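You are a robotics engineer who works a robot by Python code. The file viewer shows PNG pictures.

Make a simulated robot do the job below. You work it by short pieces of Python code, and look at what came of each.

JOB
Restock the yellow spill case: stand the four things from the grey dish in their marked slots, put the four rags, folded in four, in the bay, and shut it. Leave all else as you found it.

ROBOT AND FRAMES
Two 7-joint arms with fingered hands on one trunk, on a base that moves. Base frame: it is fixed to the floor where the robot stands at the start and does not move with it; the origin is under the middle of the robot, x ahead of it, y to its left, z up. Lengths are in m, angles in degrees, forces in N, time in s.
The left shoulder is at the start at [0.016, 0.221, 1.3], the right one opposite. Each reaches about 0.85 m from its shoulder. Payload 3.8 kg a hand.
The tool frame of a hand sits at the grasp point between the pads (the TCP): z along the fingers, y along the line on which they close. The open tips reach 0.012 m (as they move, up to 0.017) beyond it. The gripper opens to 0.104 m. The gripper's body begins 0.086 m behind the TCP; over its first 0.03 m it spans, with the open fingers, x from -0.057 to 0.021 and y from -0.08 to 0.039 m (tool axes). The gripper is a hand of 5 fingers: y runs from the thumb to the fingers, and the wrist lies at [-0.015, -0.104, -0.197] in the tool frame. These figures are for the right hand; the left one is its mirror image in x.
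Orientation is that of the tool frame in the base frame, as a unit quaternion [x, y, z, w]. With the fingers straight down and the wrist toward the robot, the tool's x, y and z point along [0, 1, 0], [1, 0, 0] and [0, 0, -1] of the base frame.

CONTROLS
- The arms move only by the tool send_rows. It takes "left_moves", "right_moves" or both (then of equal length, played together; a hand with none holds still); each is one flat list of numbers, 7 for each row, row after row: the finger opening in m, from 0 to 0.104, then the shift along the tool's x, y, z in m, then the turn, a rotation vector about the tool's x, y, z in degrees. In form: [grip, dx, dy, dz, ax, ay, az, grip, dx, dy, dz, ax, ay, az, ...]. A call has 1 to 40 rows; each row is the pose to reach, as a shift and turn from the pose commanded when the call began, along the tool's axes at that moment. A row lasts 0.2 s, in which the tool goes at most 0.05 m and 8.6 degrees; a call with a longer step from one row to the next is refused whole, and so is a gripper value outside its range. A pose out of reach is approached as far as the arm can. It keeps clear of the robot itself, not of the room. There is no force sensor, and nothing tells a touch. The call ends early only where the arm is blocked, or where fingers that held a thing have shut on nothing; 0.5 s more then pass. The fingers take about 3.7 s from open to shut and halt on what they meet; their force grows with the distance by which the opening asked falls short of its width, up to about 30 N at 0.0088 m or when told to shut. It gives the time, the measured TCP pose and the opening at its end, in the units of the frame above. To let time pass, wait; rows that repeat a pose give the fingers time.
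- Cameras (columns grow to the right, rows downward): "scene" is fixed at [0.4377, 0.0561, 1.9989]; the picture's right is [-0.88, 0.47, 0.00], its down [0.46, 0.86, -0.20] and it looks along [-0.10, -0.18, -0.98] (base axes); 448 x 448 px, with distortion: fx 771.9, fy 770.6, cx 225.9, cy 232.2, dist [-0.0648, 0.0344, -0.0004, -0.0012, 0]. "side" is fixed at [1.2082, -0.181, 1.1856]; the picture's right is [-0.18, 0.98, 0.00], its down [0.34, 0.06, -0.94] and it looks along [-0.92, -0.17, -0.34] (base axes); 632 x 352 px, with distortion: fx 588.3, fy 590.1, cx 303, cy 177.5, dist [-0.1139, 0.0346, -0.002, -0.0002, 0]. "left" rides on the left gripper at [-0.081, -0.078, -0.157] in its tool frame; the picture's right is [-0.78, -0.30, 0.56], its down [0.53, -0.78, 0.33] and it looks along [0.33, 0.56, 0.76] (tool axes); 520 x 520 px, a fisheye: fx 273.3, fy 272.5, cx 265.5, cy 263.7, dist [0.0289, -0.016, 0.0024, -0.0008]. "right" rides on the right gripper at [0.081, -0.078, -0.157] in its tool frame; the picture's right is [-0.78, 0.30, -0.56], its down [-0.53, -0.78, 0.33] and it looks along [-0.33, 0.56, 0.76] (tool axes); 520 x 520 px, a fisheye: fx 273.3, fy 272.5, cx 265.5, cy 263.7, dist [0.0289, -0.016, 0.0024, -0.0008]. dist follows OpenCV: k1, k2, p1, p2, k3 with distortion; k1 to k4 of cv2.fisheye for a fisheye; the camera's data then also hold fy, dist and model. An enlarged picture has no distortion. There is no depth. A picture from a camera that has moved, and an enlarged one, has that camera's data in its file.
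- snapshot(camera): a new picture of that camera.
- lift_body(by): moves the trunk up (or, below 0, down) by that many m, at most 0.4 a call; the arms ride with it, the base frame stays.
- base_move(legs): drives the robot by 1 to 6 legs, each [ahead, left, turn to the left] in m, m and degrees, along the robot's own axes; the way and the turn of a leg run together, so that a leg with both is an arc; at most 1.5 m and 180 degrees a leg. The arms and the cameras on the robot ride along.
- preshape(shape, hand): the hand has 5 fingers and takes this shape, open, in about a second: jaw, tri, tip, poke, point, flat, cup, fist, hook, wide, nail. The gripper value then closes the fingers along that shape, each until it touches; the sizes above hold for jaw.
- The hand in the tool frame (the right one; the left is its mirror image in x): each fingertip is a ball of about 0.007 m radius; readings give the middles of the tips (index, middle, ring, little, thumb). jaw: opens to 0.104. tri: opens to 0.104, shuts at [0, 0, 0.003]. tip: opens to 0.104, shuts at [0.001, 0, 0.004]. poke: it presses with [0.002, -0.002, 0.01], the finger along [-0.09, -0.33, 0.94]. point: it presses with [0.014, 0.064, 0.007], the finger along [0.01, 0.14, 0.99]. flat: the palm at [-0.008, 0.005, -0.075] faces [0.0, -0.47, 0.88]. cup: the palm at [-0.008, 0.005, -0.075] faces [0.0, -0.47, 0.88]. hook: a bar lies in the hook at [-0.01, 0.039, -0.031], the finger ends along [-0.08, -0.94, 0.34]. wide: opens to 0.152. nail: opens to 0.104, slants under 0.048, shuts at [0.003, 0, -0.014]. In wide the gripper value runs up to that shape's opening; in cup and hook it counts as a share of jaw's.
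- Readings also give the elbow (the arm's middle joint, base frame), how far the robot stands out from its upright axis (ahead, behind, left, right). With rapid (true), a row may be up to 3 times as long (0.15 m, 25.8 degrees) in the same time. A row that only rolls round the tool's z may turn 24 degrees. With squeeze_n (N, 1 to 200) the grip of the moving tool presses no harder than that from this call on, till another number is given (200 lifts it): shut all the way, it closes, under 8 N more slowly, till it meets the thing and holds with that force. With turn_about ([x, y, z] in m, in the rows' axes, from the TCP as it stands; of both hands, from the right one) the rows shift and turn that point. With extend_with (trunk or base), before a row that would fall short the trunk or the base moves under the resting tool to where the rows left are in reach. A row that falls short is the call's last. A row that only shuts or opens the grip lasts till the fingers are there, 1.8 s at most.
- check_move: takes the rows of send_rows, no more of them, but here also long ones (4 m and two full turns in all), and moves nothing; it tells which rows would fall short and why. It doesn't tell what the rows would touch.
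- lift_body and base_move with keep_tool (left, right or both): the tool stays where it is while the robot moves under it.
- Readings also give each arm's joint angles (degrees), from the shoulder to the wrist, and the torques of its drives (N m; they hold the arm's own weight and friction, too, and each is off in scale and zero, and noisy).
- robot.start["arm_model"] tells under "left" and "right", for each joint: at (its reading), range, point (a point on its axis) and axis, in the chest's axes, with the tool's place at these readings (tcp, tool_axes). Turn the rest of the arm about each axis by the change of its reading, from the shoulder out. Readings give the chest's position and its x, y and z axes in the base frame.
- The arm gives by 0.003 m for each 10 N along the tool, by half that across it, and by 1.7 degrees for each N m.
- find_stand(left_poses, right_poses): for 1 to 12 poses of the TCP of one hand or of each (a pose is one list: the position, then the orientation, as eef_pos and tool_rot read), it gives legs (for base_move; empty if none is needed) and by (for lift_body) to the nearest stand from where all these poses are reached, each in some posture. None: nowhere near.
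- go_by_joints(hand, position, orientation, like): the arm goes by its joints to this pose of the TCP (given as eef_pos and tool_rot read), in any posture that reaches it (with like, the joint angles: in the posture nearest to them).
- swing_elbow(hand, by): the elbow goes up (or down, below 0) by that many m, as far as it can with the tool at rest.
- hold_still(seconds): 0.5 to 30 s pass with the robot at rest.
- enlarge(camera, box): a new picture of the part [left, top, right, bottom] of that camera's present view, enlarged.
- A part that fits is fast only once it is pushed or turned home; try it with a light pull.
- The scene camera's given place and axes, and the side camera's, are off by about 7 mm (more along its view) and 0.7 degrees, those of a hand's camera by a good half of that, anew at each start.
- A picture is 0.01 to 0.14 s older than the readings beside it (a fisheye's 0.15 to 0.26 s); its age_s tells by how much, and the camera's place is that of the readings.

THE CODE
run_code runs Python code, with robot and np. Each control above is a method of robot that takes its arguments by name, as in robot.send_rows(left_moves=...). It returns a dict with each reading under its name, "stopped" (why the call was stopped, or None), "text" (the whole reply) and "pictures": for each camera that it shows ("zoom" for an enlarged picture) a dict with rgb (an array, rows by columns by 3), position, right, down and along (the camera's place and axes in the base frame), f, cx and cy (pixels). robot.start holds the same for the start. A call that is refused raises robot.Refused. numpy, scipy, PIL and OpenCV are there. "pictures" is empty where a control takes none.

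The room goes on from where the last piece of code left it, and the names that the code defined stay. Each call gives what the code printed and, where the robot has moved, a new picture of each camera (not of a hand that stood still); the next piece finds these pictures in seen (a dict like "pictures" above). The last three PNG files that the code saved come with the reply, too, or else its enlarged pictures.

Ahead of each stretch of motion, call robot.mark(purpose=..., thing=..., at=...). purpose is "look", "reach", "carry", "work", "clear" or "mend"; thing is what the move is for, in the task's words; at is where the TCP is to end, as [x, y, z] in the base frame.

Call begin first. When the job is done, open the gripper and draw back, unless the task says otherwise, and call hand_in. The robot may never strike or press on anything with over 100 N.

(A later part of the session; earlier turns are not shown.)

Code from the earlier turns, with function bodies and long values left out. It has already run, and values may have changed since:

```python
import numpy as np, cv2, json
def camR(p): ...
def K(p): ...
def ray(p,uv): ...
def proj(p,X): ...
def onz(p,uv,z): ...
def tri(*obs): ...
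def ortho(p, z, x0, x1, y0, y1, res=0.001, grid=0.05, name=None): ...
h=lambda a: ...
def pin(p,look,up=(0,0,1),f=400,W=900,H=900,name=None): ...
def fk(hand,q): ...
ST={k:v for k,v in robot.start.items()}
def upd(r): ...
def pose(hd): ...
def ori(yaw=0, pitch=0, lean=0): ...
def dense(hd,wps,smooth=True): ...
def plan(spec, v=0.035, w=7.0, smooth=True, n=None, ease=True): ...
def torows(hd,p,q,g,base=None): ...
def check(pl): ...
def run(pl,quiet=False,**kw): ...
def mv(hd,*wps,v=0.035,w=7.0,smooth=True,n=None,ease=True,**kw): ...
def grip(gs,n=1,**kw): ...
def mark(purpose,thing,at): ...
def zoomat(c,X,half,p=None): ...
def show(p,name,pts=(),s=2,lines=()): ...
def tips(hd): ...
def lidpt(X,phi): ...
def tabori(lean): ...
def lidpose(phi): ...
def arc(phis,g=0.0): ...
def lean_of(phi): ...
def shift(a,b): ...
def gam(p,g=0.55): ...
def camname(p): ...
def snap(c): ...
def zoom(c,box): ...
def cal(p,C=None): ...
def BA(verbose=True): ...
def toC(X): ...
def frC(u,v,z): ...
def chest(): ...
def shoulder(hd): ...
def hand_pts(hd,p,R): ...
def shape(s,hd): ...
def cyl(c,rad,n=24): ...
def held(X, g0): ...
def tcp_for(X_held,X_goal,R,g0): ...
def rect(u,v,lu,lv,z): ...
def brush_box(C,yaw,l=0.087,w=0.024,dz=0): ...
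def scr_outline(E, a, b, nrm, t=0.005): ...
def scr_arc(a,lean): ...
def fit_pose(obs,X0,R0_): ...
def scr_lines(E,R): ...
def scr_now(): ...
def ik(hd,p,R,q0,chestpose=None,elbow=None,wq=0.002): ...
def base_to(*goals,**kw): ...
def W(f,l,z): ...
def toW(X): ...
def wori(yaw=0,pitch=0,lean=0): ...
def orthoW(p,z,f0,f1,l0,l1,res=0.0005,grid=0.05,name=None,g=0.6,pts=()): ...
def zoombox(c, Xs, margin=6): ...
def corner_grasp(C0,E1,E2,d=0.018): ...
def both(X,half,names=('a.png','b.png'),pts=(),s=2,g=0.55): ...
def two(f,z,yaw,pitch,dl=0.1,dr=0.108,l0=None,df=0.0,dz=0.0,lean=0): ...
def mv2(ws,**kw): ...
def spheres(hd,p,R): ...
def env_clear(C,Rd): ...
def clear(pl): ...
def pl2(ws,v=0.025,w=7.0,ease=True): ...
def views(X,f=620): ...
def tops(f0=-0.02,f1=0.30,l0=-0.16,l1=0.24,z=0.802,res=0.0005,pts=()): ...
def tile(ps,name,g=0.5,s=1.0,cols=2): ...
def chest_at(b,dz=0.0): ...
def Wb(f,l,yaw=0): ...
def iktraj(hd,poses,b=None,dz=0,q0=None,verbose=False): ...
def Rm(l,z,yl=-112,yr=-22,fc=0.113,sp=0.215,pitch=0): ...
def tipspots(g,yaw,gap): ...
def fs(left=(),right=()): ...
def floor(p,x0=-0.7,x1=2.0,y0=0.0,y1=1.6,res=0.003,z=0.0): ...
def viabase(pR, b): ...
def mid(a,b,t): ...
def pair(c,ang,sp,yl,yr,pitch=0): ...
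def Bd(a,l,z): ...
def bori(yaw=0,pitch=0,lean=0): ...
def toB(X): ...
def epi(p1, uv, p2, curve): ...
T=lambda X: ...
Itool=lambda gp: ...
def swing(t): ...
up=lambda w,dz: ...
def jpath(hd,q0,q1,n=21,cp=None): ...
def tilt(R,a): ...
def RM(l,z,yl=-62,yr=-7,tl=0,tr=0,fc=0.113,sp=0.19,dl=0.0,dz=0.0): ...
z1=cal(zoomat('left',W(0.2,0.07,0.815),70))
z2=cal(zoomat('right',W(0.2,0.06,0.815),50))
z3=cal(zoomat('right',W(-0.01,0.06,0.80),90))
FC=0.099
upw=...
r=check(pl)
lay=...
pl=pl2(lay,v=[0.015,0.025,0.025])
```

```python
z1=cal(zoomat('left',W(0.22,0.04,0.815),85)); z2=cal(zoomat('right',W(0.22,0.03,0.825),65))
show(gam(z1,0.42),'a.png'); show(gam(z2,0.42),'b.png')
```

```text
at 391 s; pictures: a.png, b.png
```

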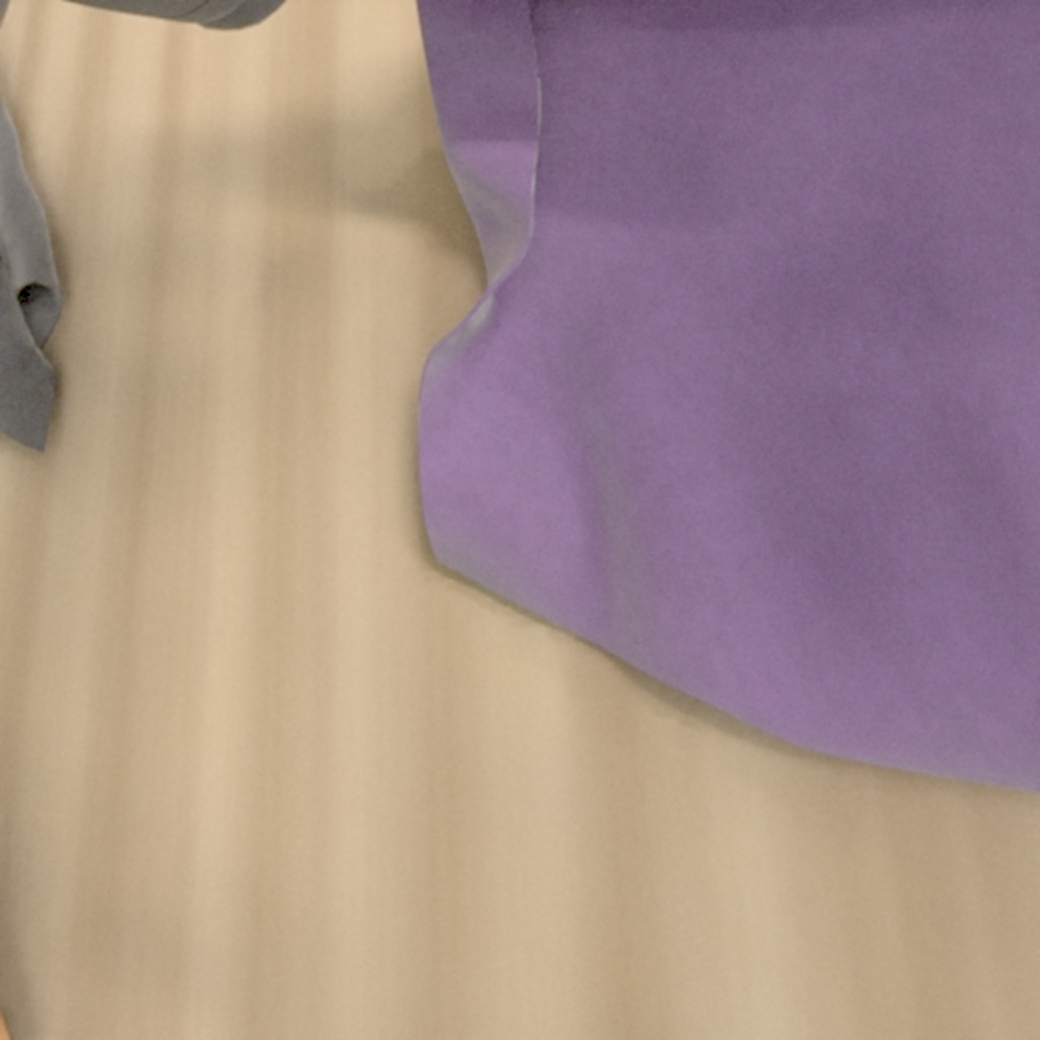

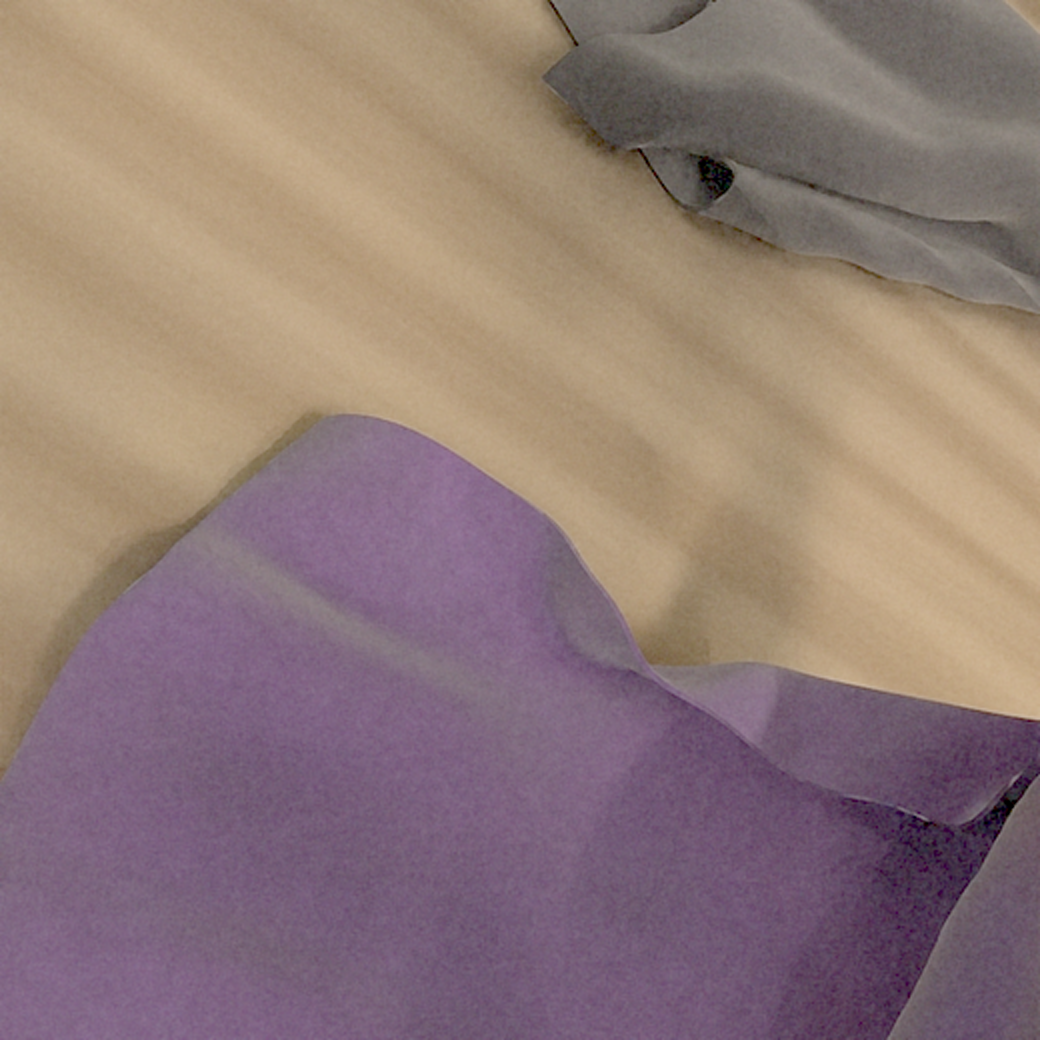

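```python
dr=[RM(-0.12,0.895,tl=0,yr=-10,fc=0.104,yl=-62)]
pl=pl2(dr,v=0.015); c=clear(pl); r=check(pl)
if 'every row' in r['text'] and c['lid']>0.025:
    mark('work','purple rag',dr[-1][1][0]); run(pl)
sl,sr=tops(f0=-0.08,f1=0.30,l0=-0.18,l1=0.18)
```

```text
clear {'lid': 0.05, 'shelf': 0.178, 'wall': 0.384, 'case': 0.095, 'hands': 0.056}
every row is in reach
left fingertips at the last pose, as now bent (base frame): [[0.738, 0.012, 0.891], [0.748, 0.006, 0.954], [0.758, -0.008, 0.96], [0.763, -0.019, 0.965], [0.753, 0.016, 0.891]]
right fingertips at the last pose, as now bent (base frame): [[0.76, 0.202, 0.892], [0.749, 0.208, 0.952], [0.734, 0.214, 0.959], [0.722, 0.218, 0.964], [0.755, 0.216, 0.891]]
left rows 6 at [0.7425 0.0137 0.8948] err mm [-0.4  0.1 -0.2] deg 0.3 grip 0.0 elbow [1.119, 0.2189, 1.0601] q [40.5, 7.7, -25.9, 67.8, -153.4, 64.0, 172.7]
right rows 6 at [0.7569 0.2027 0.8945] err mm [ 0.1 -0.4 -0.5] deg 0.4 grip 0.0 elbow [0.6199, 0.598, 1.1489] q [62.1, 38.4, -86.9, 107.3, 32.3, -58.1, 56.7]
at 393 s; pictures: scene, right, left, side, a.png, b.png
```

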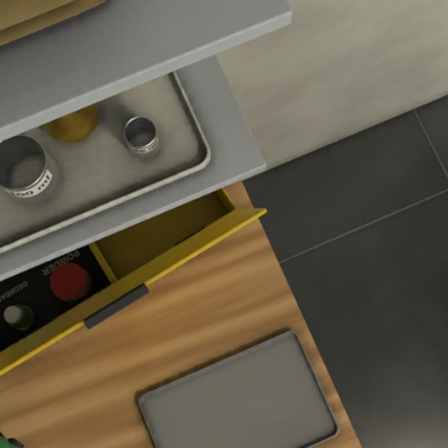

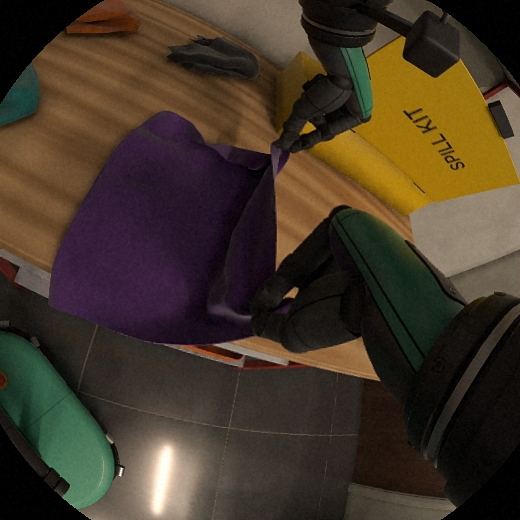

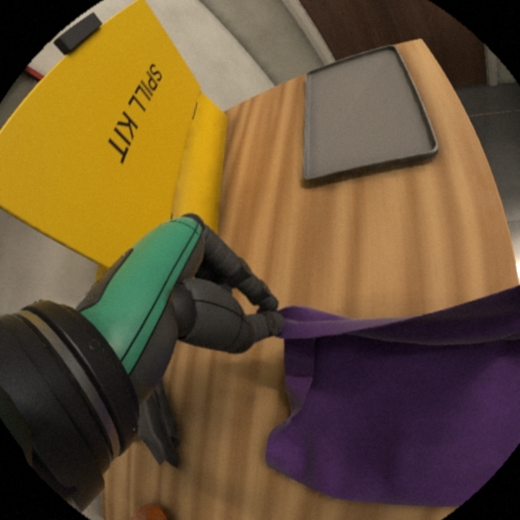

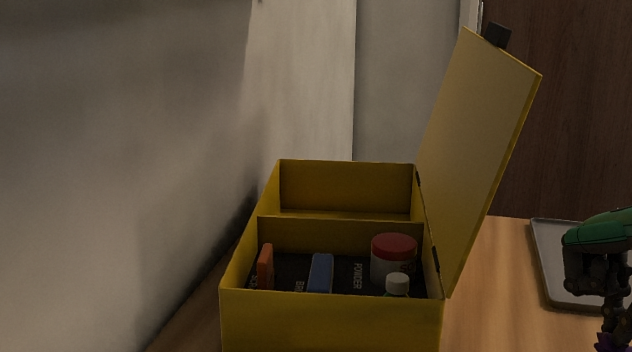

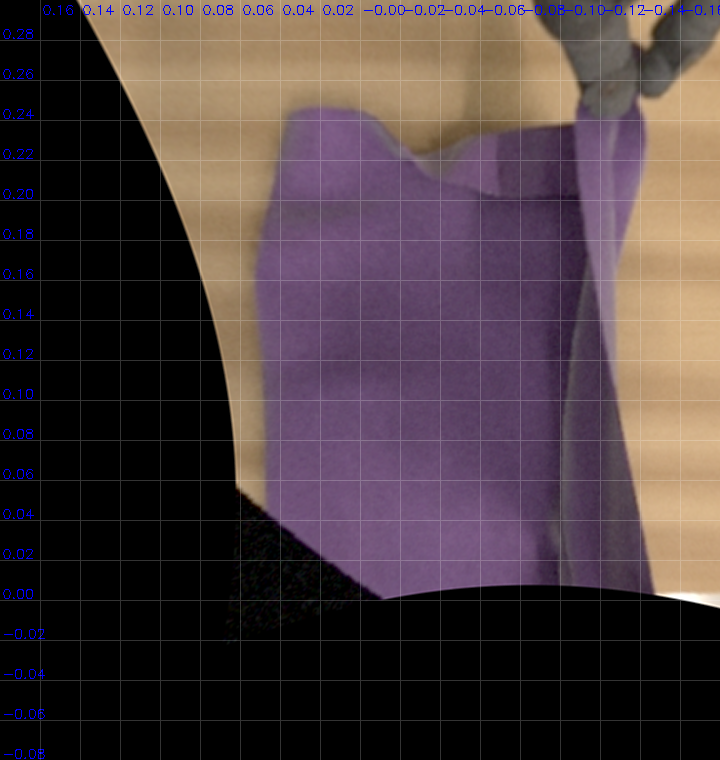

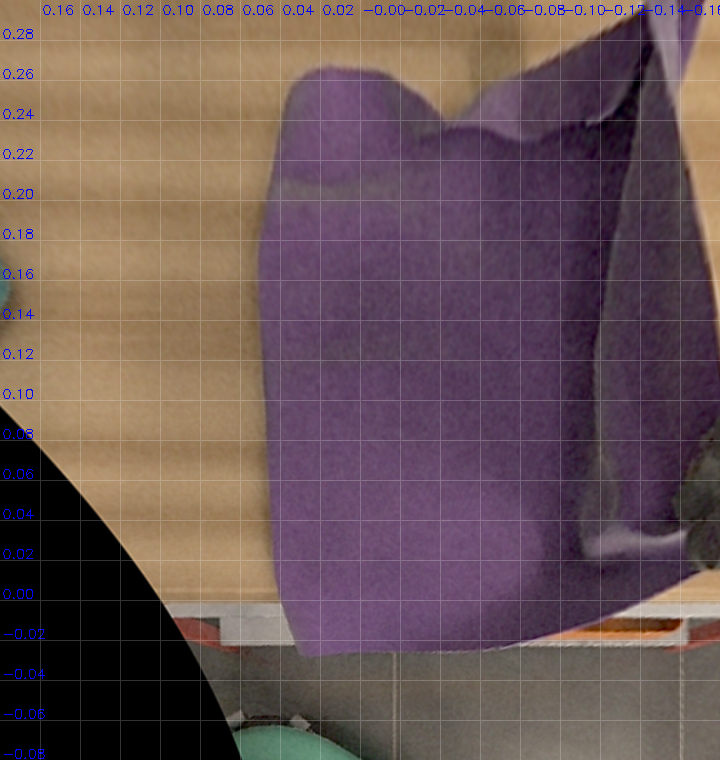

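```python
FC=0.104
fold=[RM(-0.085,0.915,tl=0,yl=-63,yr=-10,tr=-5,fc=FC,dl=0.004),RM(-0.035,0.887,tl=0,yl=-63,yr=-12,tr=-13,dl=0.012,fc=FC),RM(0.002,0.84,tl=0,yl=-63,yr=-14,tr=-20,dl=0.02,fc=FC,sp=0.192)]
pl=pl2(fold,v=0.018); clear(pl); r=check(pl)
if 'every row' in r['text']:
    mark('work','purple rag',fold[-1][1][0]); run(pl)
sl,sr=tops(f0=-0.08,f1=0.30,l0=-0.16,l1=0.16)
```

```text
clear {'lid': 0.049, 'shelf': 0.176, 'wall': 0.383, 'case': 0.097, 'hands': 0.054}
every row is in reach
left fingertips at the last pose, as now bent (base frame): [[0.88, 0.001, 0.837], [0.89, -0.005, 0.9], [0.899, -0.02, 0.906], [0.905, -0.03, 0.911], [0.895, 0.005, 0.837]]
right fingertips at the last pose, as now bent (base frame): [[0.88, 0.194, 0.837], [0.891, 0.199, 0.897], [0.88, 0.206, 0.909], [0.871, 0.21, 0.918], [0.876, 0.208, 0.838]]
left rows 11 at [0.8845 0.0017 0.8407] err mm [ 0.  -0.5  0.7] deg 0.0 grip 0.0 elbow [1.239, 0.2391, 1.022] q [20.2, 23.4, -17.1, 86.2, -142.9, 61.6, 163.5]
right rows 11 at [0.8785 0.1947 0.8402] err mm [-0.1 -0.4  0.2] deg 0.2 grip 0.0 elbow [0.715, 0.4968, 1.096] q [56.2, 9.8, -99.8, 96.5, 7.2, -86.0, 72.0]
at 396 s; pictures: scene, right, left, side, a.png, b.png
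```

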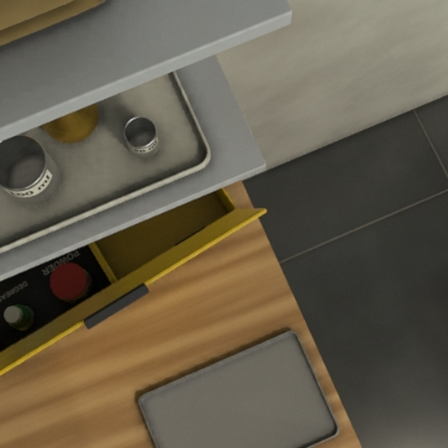

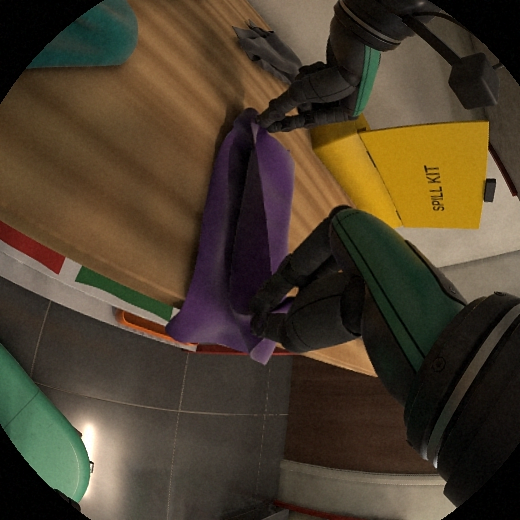

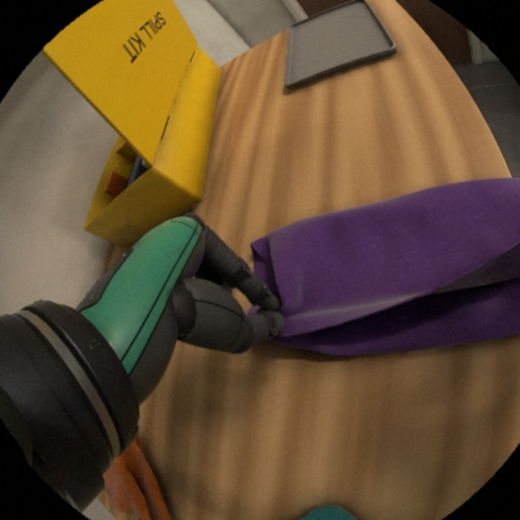

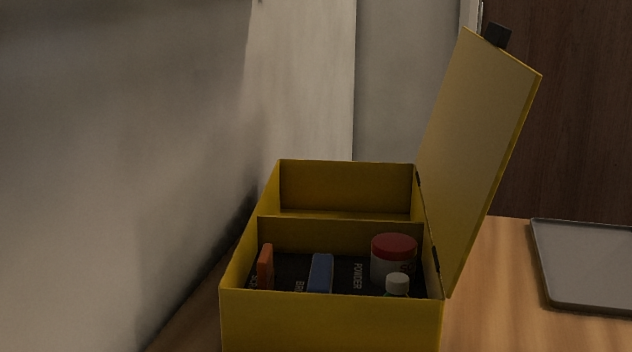

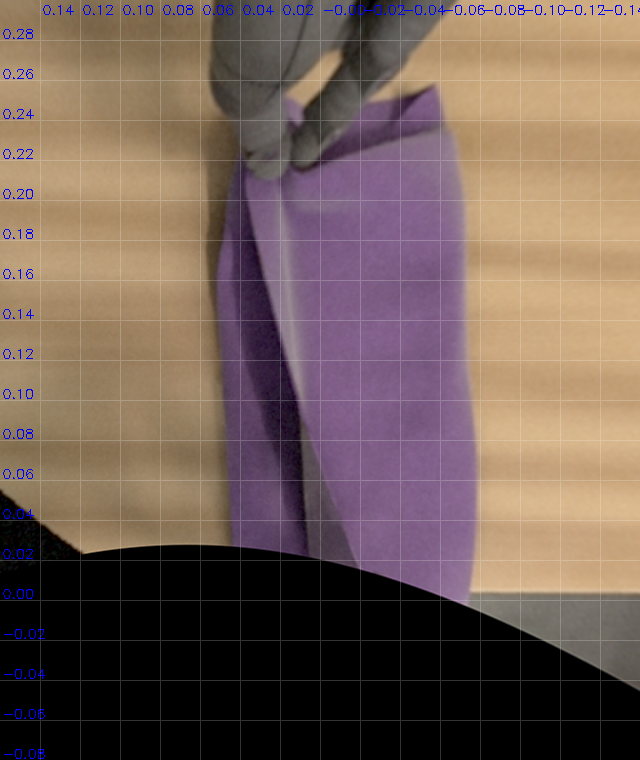

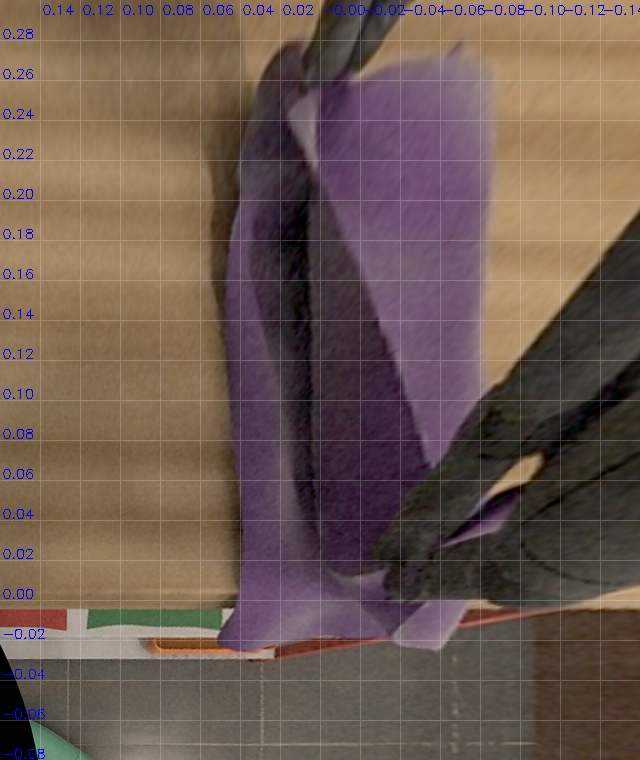

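```python
z1=cal(zoomat('right',W(0.19,0.045,0.81),50)); z2=cal(zoomat('right',W(0.02,0.03,0.81),75)); z3=cal(zoomat('left',W(0.22,-0.01,0.82),80))
show(gam(z1,0.38),'a.png'); show(gam(z2,0.4),'b.png'); show(gam(z3,0.42),'c.png'); print(toW(z1['position']),toW(z3['position']))
```

```text
[-0.0526  0.1462  0.9557] [0.0904 0.0584 1.0024]
at 396 s; pictures: a.png, b.png, c.png
```

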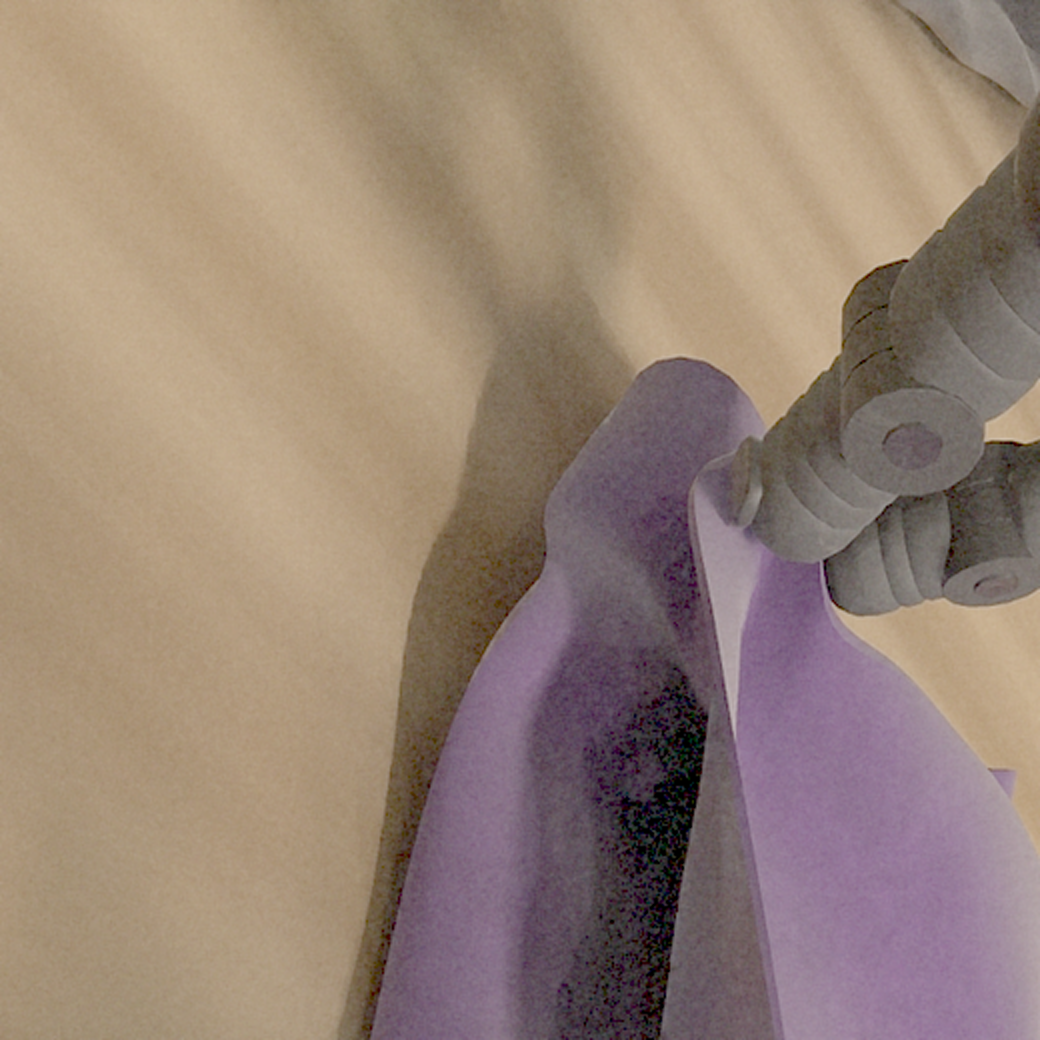

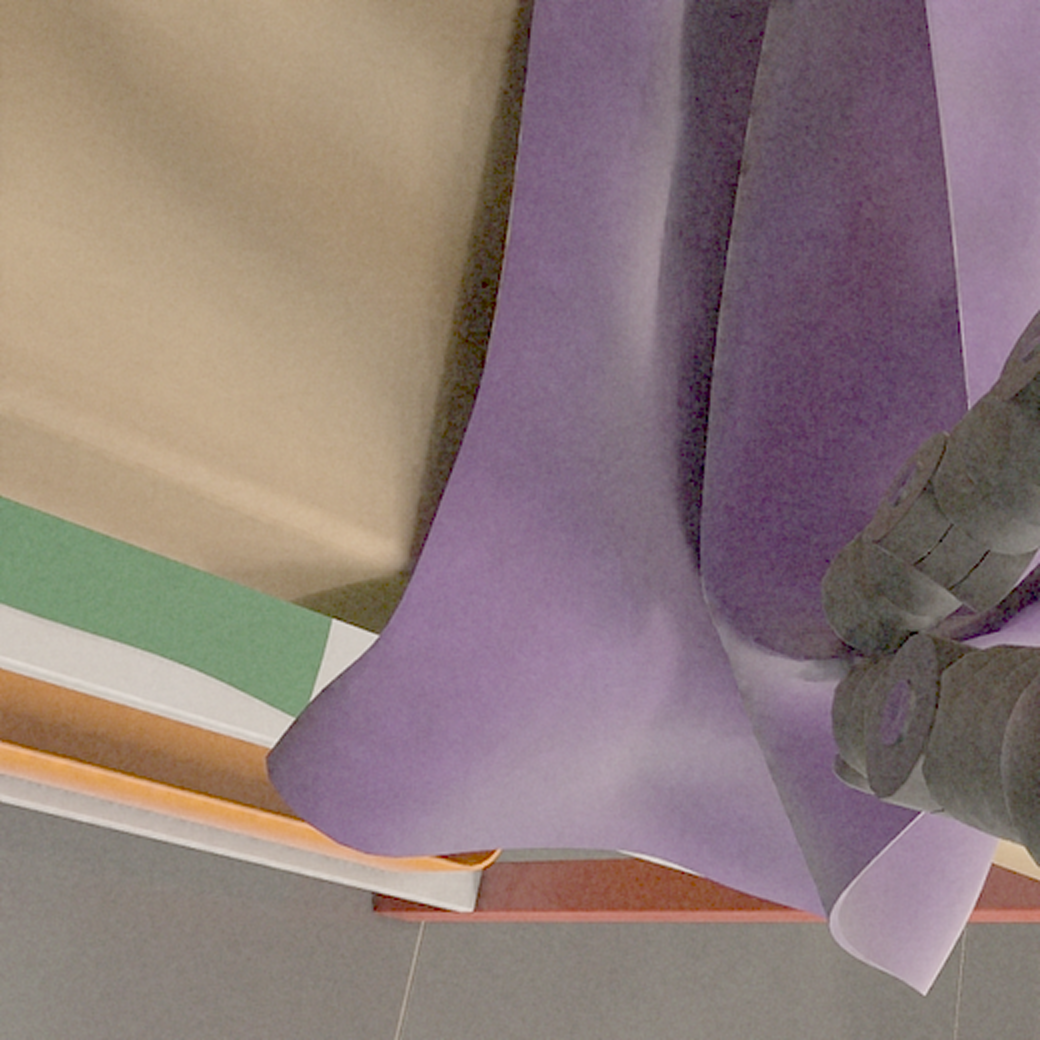

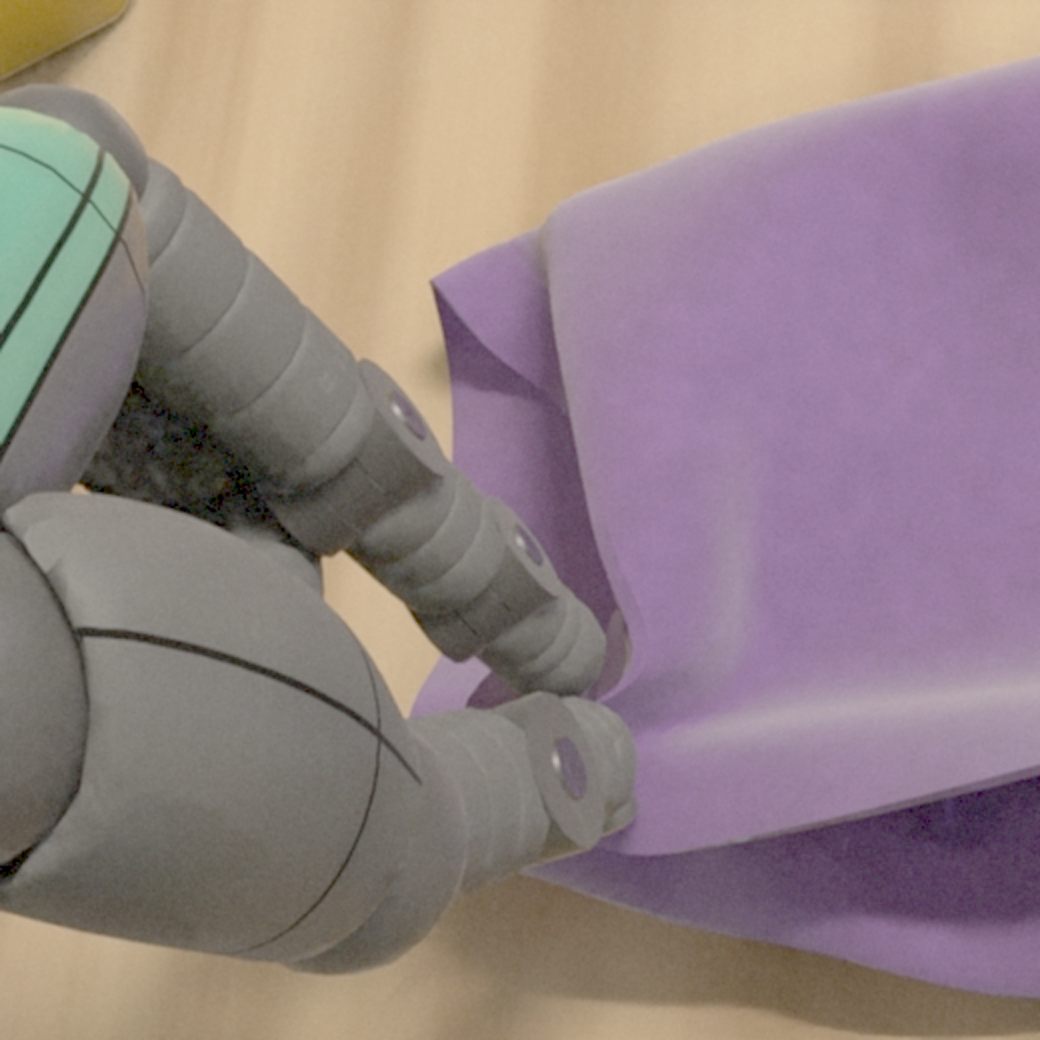

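```python
e1=RM(0.003,0.83,tl=0,yl=-63,yr=-14,tr=-20,dl=0.02,fc=0.106,sp=0.194)
mv2([e1],v=0.01)
mark('clear','purple rag',W(0.0,0.06,0.90))
grip({'left':0.03,'right':0.034})
pl=plan({'left':[(W(0.215,0.04,0.86),wori(-68),0.033),(W(0.21,0.10,0.92),wori(-75),0.033)],'right':[(W(0.0,0.035,0.855),tilt(wori(-12,3),-18),0.04),(W(-0.035,0.04,0.89),tilt(wori(0,20),-8),0.05)]},v=[0.015,0.025])
clear(pl); run(pl)
sl,sr=tops(f0=-0.08,f1=0.30,l0=-0.16,l1=0.16)
```

```text
left rows 2 at [ 0.8852 -0.0007  0.8302] err mm [-0.   0.2  0.2] deg 0.2 grip 0.0 elbow [1.2381, 0.2401, 1.022] q [20.2, 23.0, -17.2, 84.1, -142.6, 60.1, 162.3]
right rows 2 at [0.8801 0.1949 0.8305] err mm [0.6 0.8 0.5] deg 0.3 grip 0.0 elbow [0.7189, 0.4978, 1.0919] q [55.3, 9.3, -100.3, 95.0, 6.4, -85.0, 72.5]
{'left': 0.0322, 'right': 0.035}
clear {'lid': 0.144, 'shelf': 0.147, 'wall': 0.369, 'case': 0.153, 'hands': 0.06}
left rows 8 at [ 0.9617 -0.0136  0.9198] err mm [ 0.2 -0.1 -0.2] deg 0.5 grip 0.0336 elbow [1.2981, 0.2149, 1.05] q [18.1, 36.1, -8.4, 96.1, -123.1, 73.9, 149.7]
right rows 8 at [0.92   0.2351 0.8898] err mm [ 0.4 -0.1 -0.2] deg 0.4 grip 0.0494 elbow [0.6572, 0.5529, 1.114] q [59.2, 25.7, -107.8, 120.7, -10.9, -72.3, 80.1]
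at 400 s; pictures: scene, right, left, side, a.png, b.png
```

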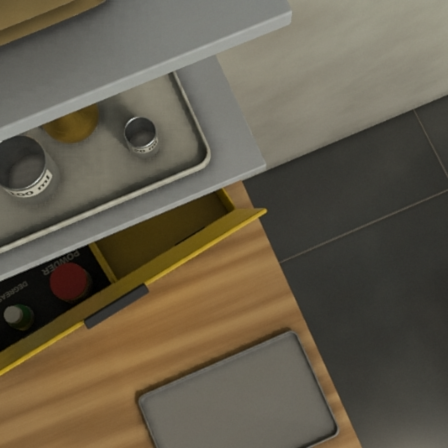

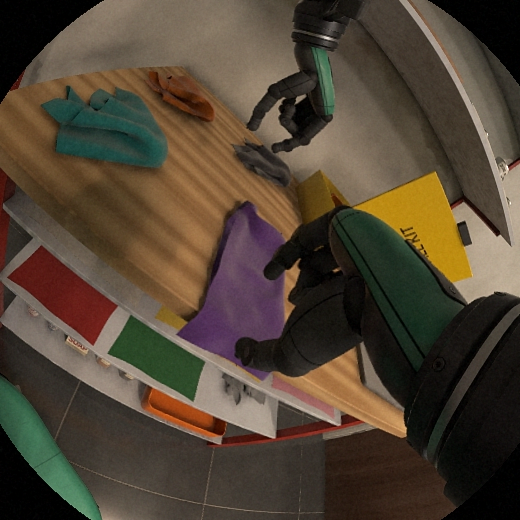

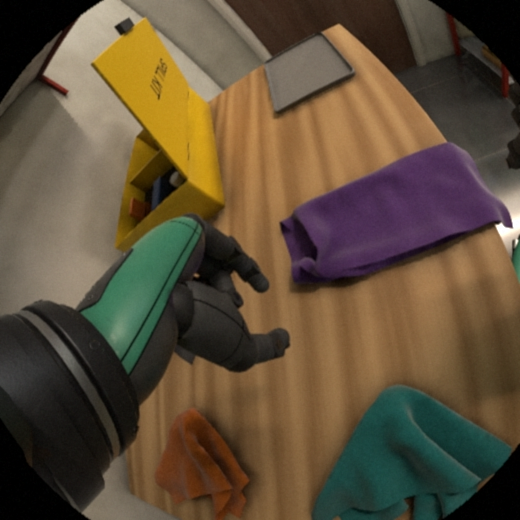

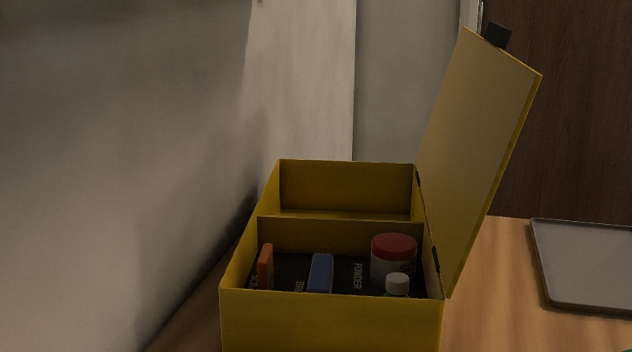

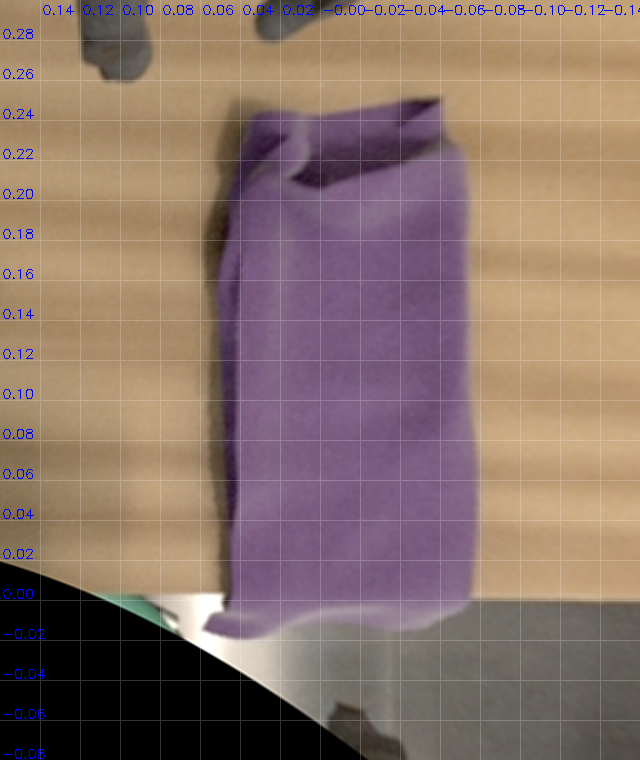

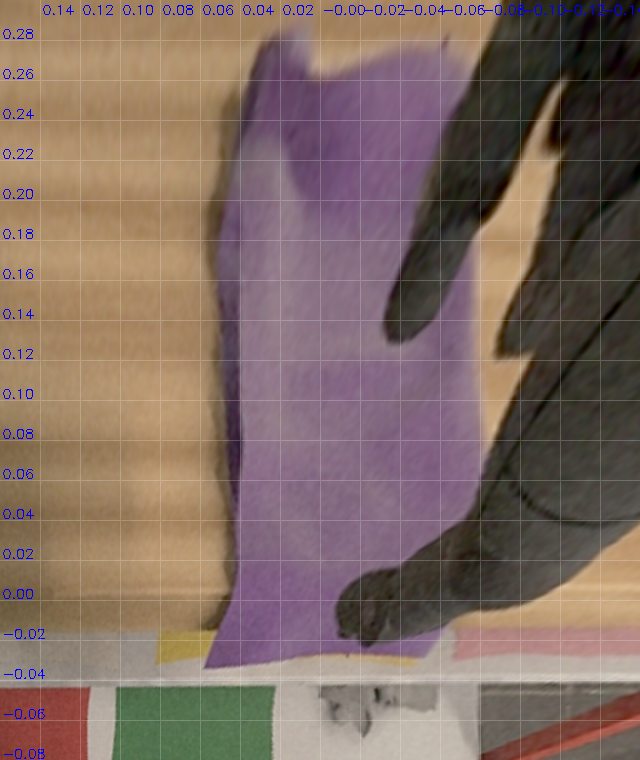

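```python
for yaw,pitch in [(0,80),(0,70),(12,75),(25,75)]:
    pl=plan({'right':[(W(-0.07,0.0,0.84),wori(yaw,50),0.06),(W(-0.065,-0.012,0.785),wori(yaw,pitch),0.07),(W(-0.008,-0.012,0.80),wori(yaw,pitch),0.07)]},v=0.03)
    print(yaw,pitch); r=check(pl)
```

```text
0 80
right hand would fall short: row 7, 8, 9, 10, 11, 12 (row 7: the arm would meet the robot's body; short by 0.02 m and 8.0 degrees; another posture of the arm reaches the last pose; with extend_with the robot looks for a place from which the rows are in reach)
right fingertips at the last pose, as now bent (base frame): [[0.865, 0.202, 0.831], [0.861, 0.26, 0.805], [0.845, 0.27, 0.802], [0.833, 0.277, 0.803], [0.866, 0.214, 0.767]]
0 70
right hand would fall short: row 7, 8, 9, 10, 11 (row 7: the arm would meet the robot's body; short by 0.025 m and 7.0 degrees; another posture of the arm reaches the last pose; with extend_with the robot looks for a place from which the rows are in reach)
right fingertips at the last pose, as now bent (base frame): [[0.864, 0.197, 0.829], [0.861, 0.258, 0.814], [0.845, 0.269, 0.811], [0.833, 0.275, 0.814], [0.866, 0.22, 0.768]]
12 75
right hand would fall short: row 8, 9, 10, 11 (row 8: the arm would meet the robot's body; short by 0.016 m and 6.0 degrees; another posture of the arm reaches the last pose; with extend_with the robot looks for a place from which the rows are in reach)
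right fingertips at the last pose, as now bent (base frame): [[0.867, 0.2, 0.83], [0.851, 0.257, 0.809], [0.833, 0.264, 0.807], [0.821, 0.268, 0.808], [0.865, 0.217, 0.767]]
25 75
right hand would fall short: row 12, 13 (row 12: joint 3, 7 at its end (1 is at the shoulder); short by 0.024 m and 0.0 degrees; another posture of the arm reaches the last pose; with extend_with the robot looks for a place from which the rows are in reach)
right fingertips at the last pose, as now bent (base frame): [[0.87, 0.2, 0.83], [0.841, 0.253, 0.809], [0.822, 0.255, 0.807], [0.809, 0.256, 0.808], [0.864, 0.217, 0.767]]
at 400 s; pictures: scene, side
```

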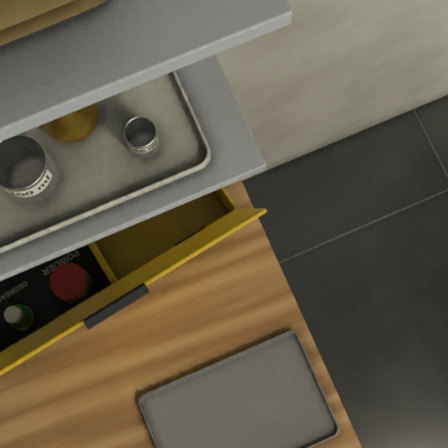

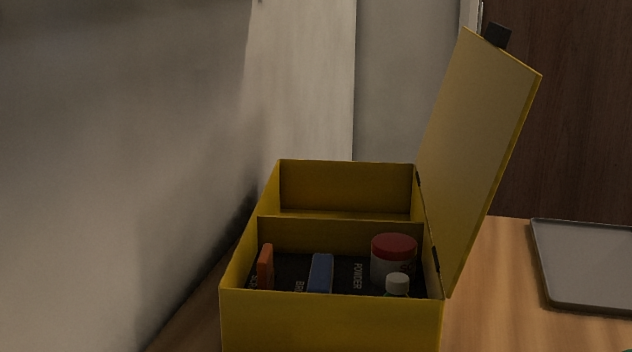

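```python
lc=-0.012
ps=[(W(-0.08,lc,0.86),wori(0,45)),(W(-0.065,lc,0.785),wori(0,78)),(W(-0.008,lc,0.80),wori(0,78)),(W(0.03,lc,0.95),wori(0,50)),(W(-0.02,lc,1.04),wori(0,35)),(W(0.17,lc,0.91),wori(0,30)),(W(-0.01,lc,0.83),wori(0,70))]
r=fs(right=ps)
for b in [Wb(-0.49,0.13,-5),Wb(-0.50,0.19,0),Wb(-0.47,0.19,-15)]:
    for dz in (0,-0.07):
        o,e,m=iktraj('right',ps,b,dz,q0=[20,15,-20,100,40,-40,-10]); print(np.round(b,2),dz,e,m,o[2][0],o[5][0])
```

```text
legs: [[-0.075, 0.075, 0.0]]
by: -0.1
[  1.04   0.68 -99.2 ] 0 0.0 [57. 36. 46. 12. 48. 31. 16.] [  19.4   12.7  -67.6   43.  -114.6  -79.7  155.6] [ 51.1  25.5 -69.2  73.5 -10.3 -39.7  76.4]
[  1.04   0.68 -99.2 ] -0.07 0.0 [ 33.   0. 133.   7. 148.  52. 144.] [ -6.2  -1.5 -13.3  71.8   7.2  51.7 -10.8] [ 26.1 -16.9  -0.   82.9 -11.9 -40.4  -4.4]
[  1.1    0.69 -94.2 ] 0 0.0 [49. 44. 52.  8. 46. 32. 12.] [  14.8   21.4  -58.1   47.6 -117.5  -78.5  160. ] [ 47.7  37.9 -64.4  77.6  -8.  -35.2  76.5]
[  1.1    0.69 -94.2 ] -0.07 0.0 [ 33.  18. 140.   4. 144.  47. 149.] [-8.3  5.4 -7.1 74.7 11.2 51.4 -6.7] [ 25.2  -2.8   2.1  86.8  -0.6 -42.9  -3. ]
[   1.1     0.66 -109.2 ] 0 0.0 [ 42.  15. 121.  14. 139.  44. 147.] [ 10.4   1.9 -25.7  39.4  12.2  68.7  -3.9] [ 27.8  -8.3 -11.6  68.9   0.3 -28.9  -2.8]
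[   1.1     0.66 -109.2 ] -0.07 0.0 [ 39.  15. 126.   9. 145.  48. 149.] [ -1.8   5.8 -21.3  69.7   9.8  51.1  -5.3] [ 29.6  -8.4 -12.1  78.6  -0.2 -40.3  -1.6]
at 400 s; pictures: scene, side
```

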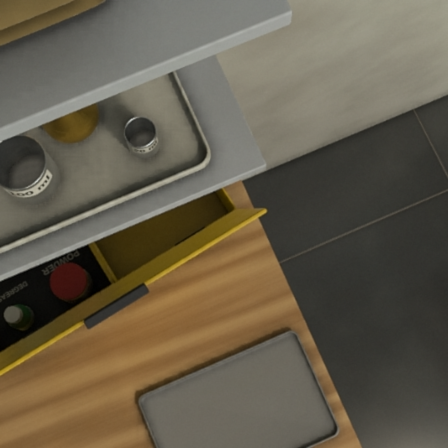

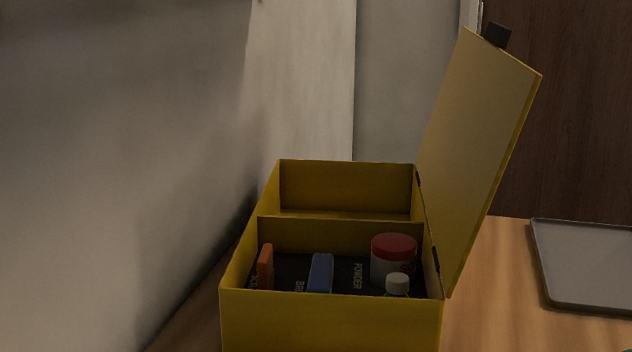

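```python
BP=Wb(-0.49,0.17,-5)
mark('reach','purple rag',W(-0.065,lc,0.785)); base_to(BP)
print(toW(pose('left')[0]),toW(pose('right')[0]))
HLv=(W(0.02,0.28,1.04),wori(-70))
q0=ST['left_joint angles']; q1=ik('left',*HLv,[30,40,-30,95,70,-70,-30])[0]
P,Q,E=jpath('left',q0,q1); clear({'left':(P,Q,None)}); print(q0,q1,toW(P[::4]))
```

```text
base [1.0841, 0.676, -99.0] R [1.1109, 0.3334, 0.8892] L [1.269, 0.1374, 0.9189]
[0.037  0.3956 0.9189] [-0.1469  0.2236  0.8892]
clear {'lid': 0.432, 'shelf': 0.139, 'wall': 0.43, 'case': 0.494, 'hands': 0.15}
[18.1, 36.1, -8.3, 96.1, -122.9, 73.8, 149.6] [ 43.5  39.4 -29.8  99.5  74.3 -83.4 -29.5] [[0.0374 0.3954 0.9199]
 [0.1072 0.2835 1.0763]
 [0.1673 0.3058 1.2095]
 [0.2127 0.3607 1.1909]
 [0.1683 0.3346 1.0849]
 [0.0201 0.2804 1.04  ]]
at 402 s; pictures: scene, right, left, side
```

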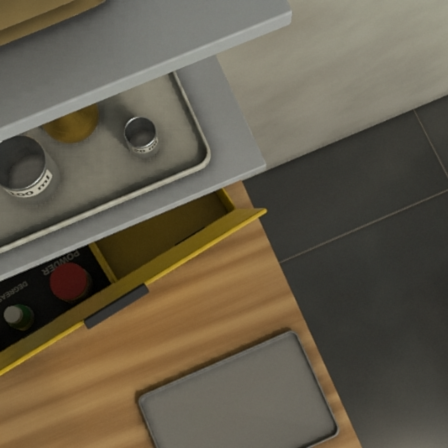

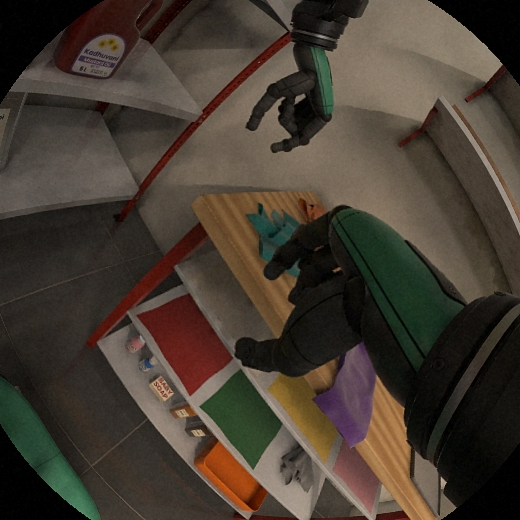

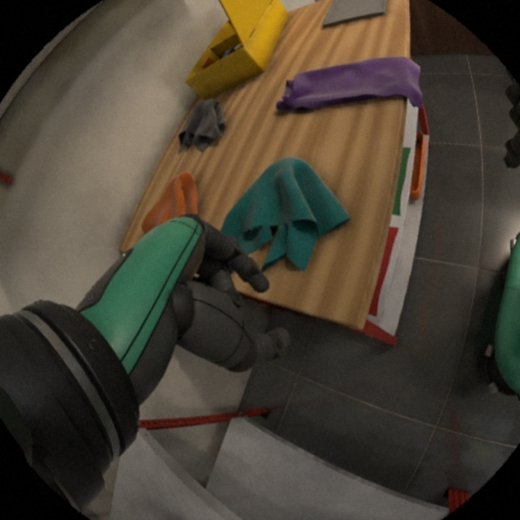

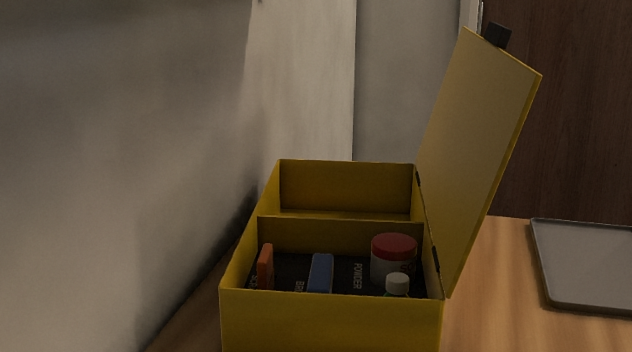

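```python
mark('mend','left arm posture',HLv[0])
try:
    r=upd(robot.go_by_joints(hand='left',position=[float(x) for x in HLv[0]],orientation=[float(x) for x in HLv[1].as_quat()],like=[float(x) for x in q1]))
    print(ST['left_joint angles'],toW(pose('left')[0]))
    mark('reach','purple rag',W(-0.065,lc,0.785))
    r=upd(robot.lift_body(by=-0.07)); print(ST['chest position'],toW(pose('left')[0]),toW(pose('right')[0]),ST['right_joint angles'])
except robot.Refused as e: print('refused',e)
```

```text
[43.5, 39.3, -29.7, 99.1, 74.4, -83.3, -29.5] [0.0201 0.2799 1.0395]
[1.084, 0.6807, 1.2012] [0.02   0.2803 0.9718] [-0.1479  0.2231  0.8205] [15.8, 24.7, -69.6, 122.9, -23.9, -62.9, 42.0]
at 409 s; pictures: scene, right, left, side
```

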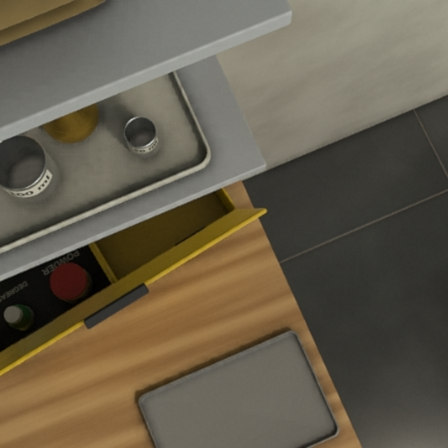

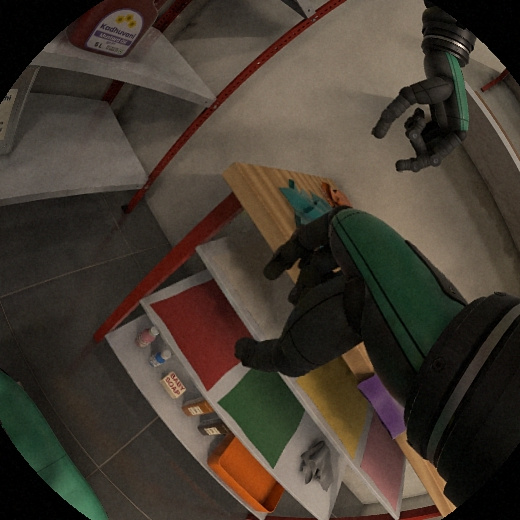

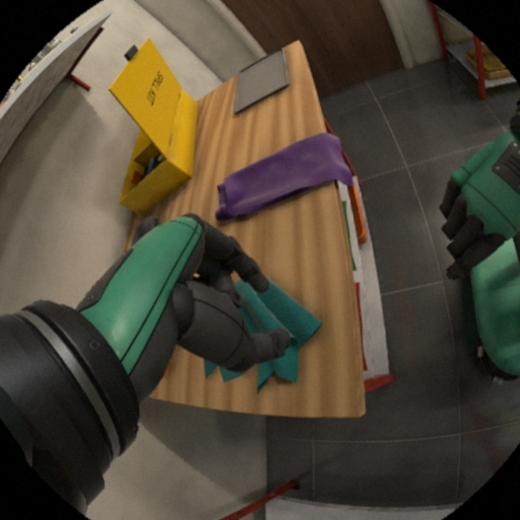

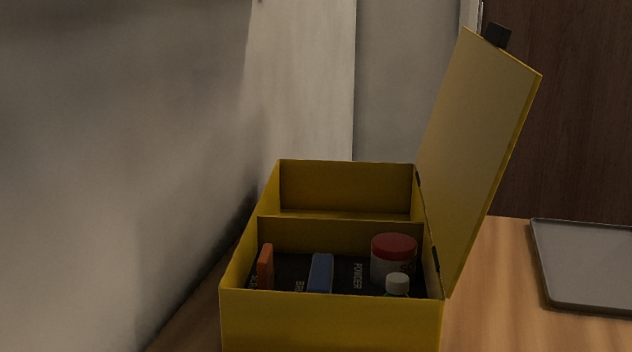

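```python
pre=W(-0.075,lc,0.79)
pl=plan({'right':[(W(-0.11,0.09,0.81),wori(12,45),0.06),(pre,wori(0,78),0.07)]},v=0.03); r=check(pl)
if 'every row' in r['text']: run(pl)
z1=cal(zoomat('right',W(-0.005,lc,0.79),125)); z2=cal(zoomat('left',W(-0.005,lc,0.79),45))
show(gam(z1,0.45),'a.png'); show(gam(z2,0.45),'b.png'); print(toW(z1['position']),toW(z2['position']))
```

```text
every row is in reach
right fingertips at the last pose, as now bent (base frame): [[0.87, 0.27, 0.82], [0.867, 0.329, 0.796], [0.85, 0.338, 0.794], [0.839, 0.345, 0.794], [0.871, 0.284, 0.756]]
right rows 11 at [0.8705 0.2807 0.789 ] err mm [-0.2  1.8 -1. ] deg 0.4 grip 0.0701 elbow [0.7131, 0.6871, 0.9441] q [4.6, 34.8, -59.0, 83.1, -116.3, -75.4, 142.8]
[-0.2474  0.0677  0.742 ] [-0.0845  0.3297  1.1316]
at 412 s; pictures: scene, right, side, a.png, b.png
```

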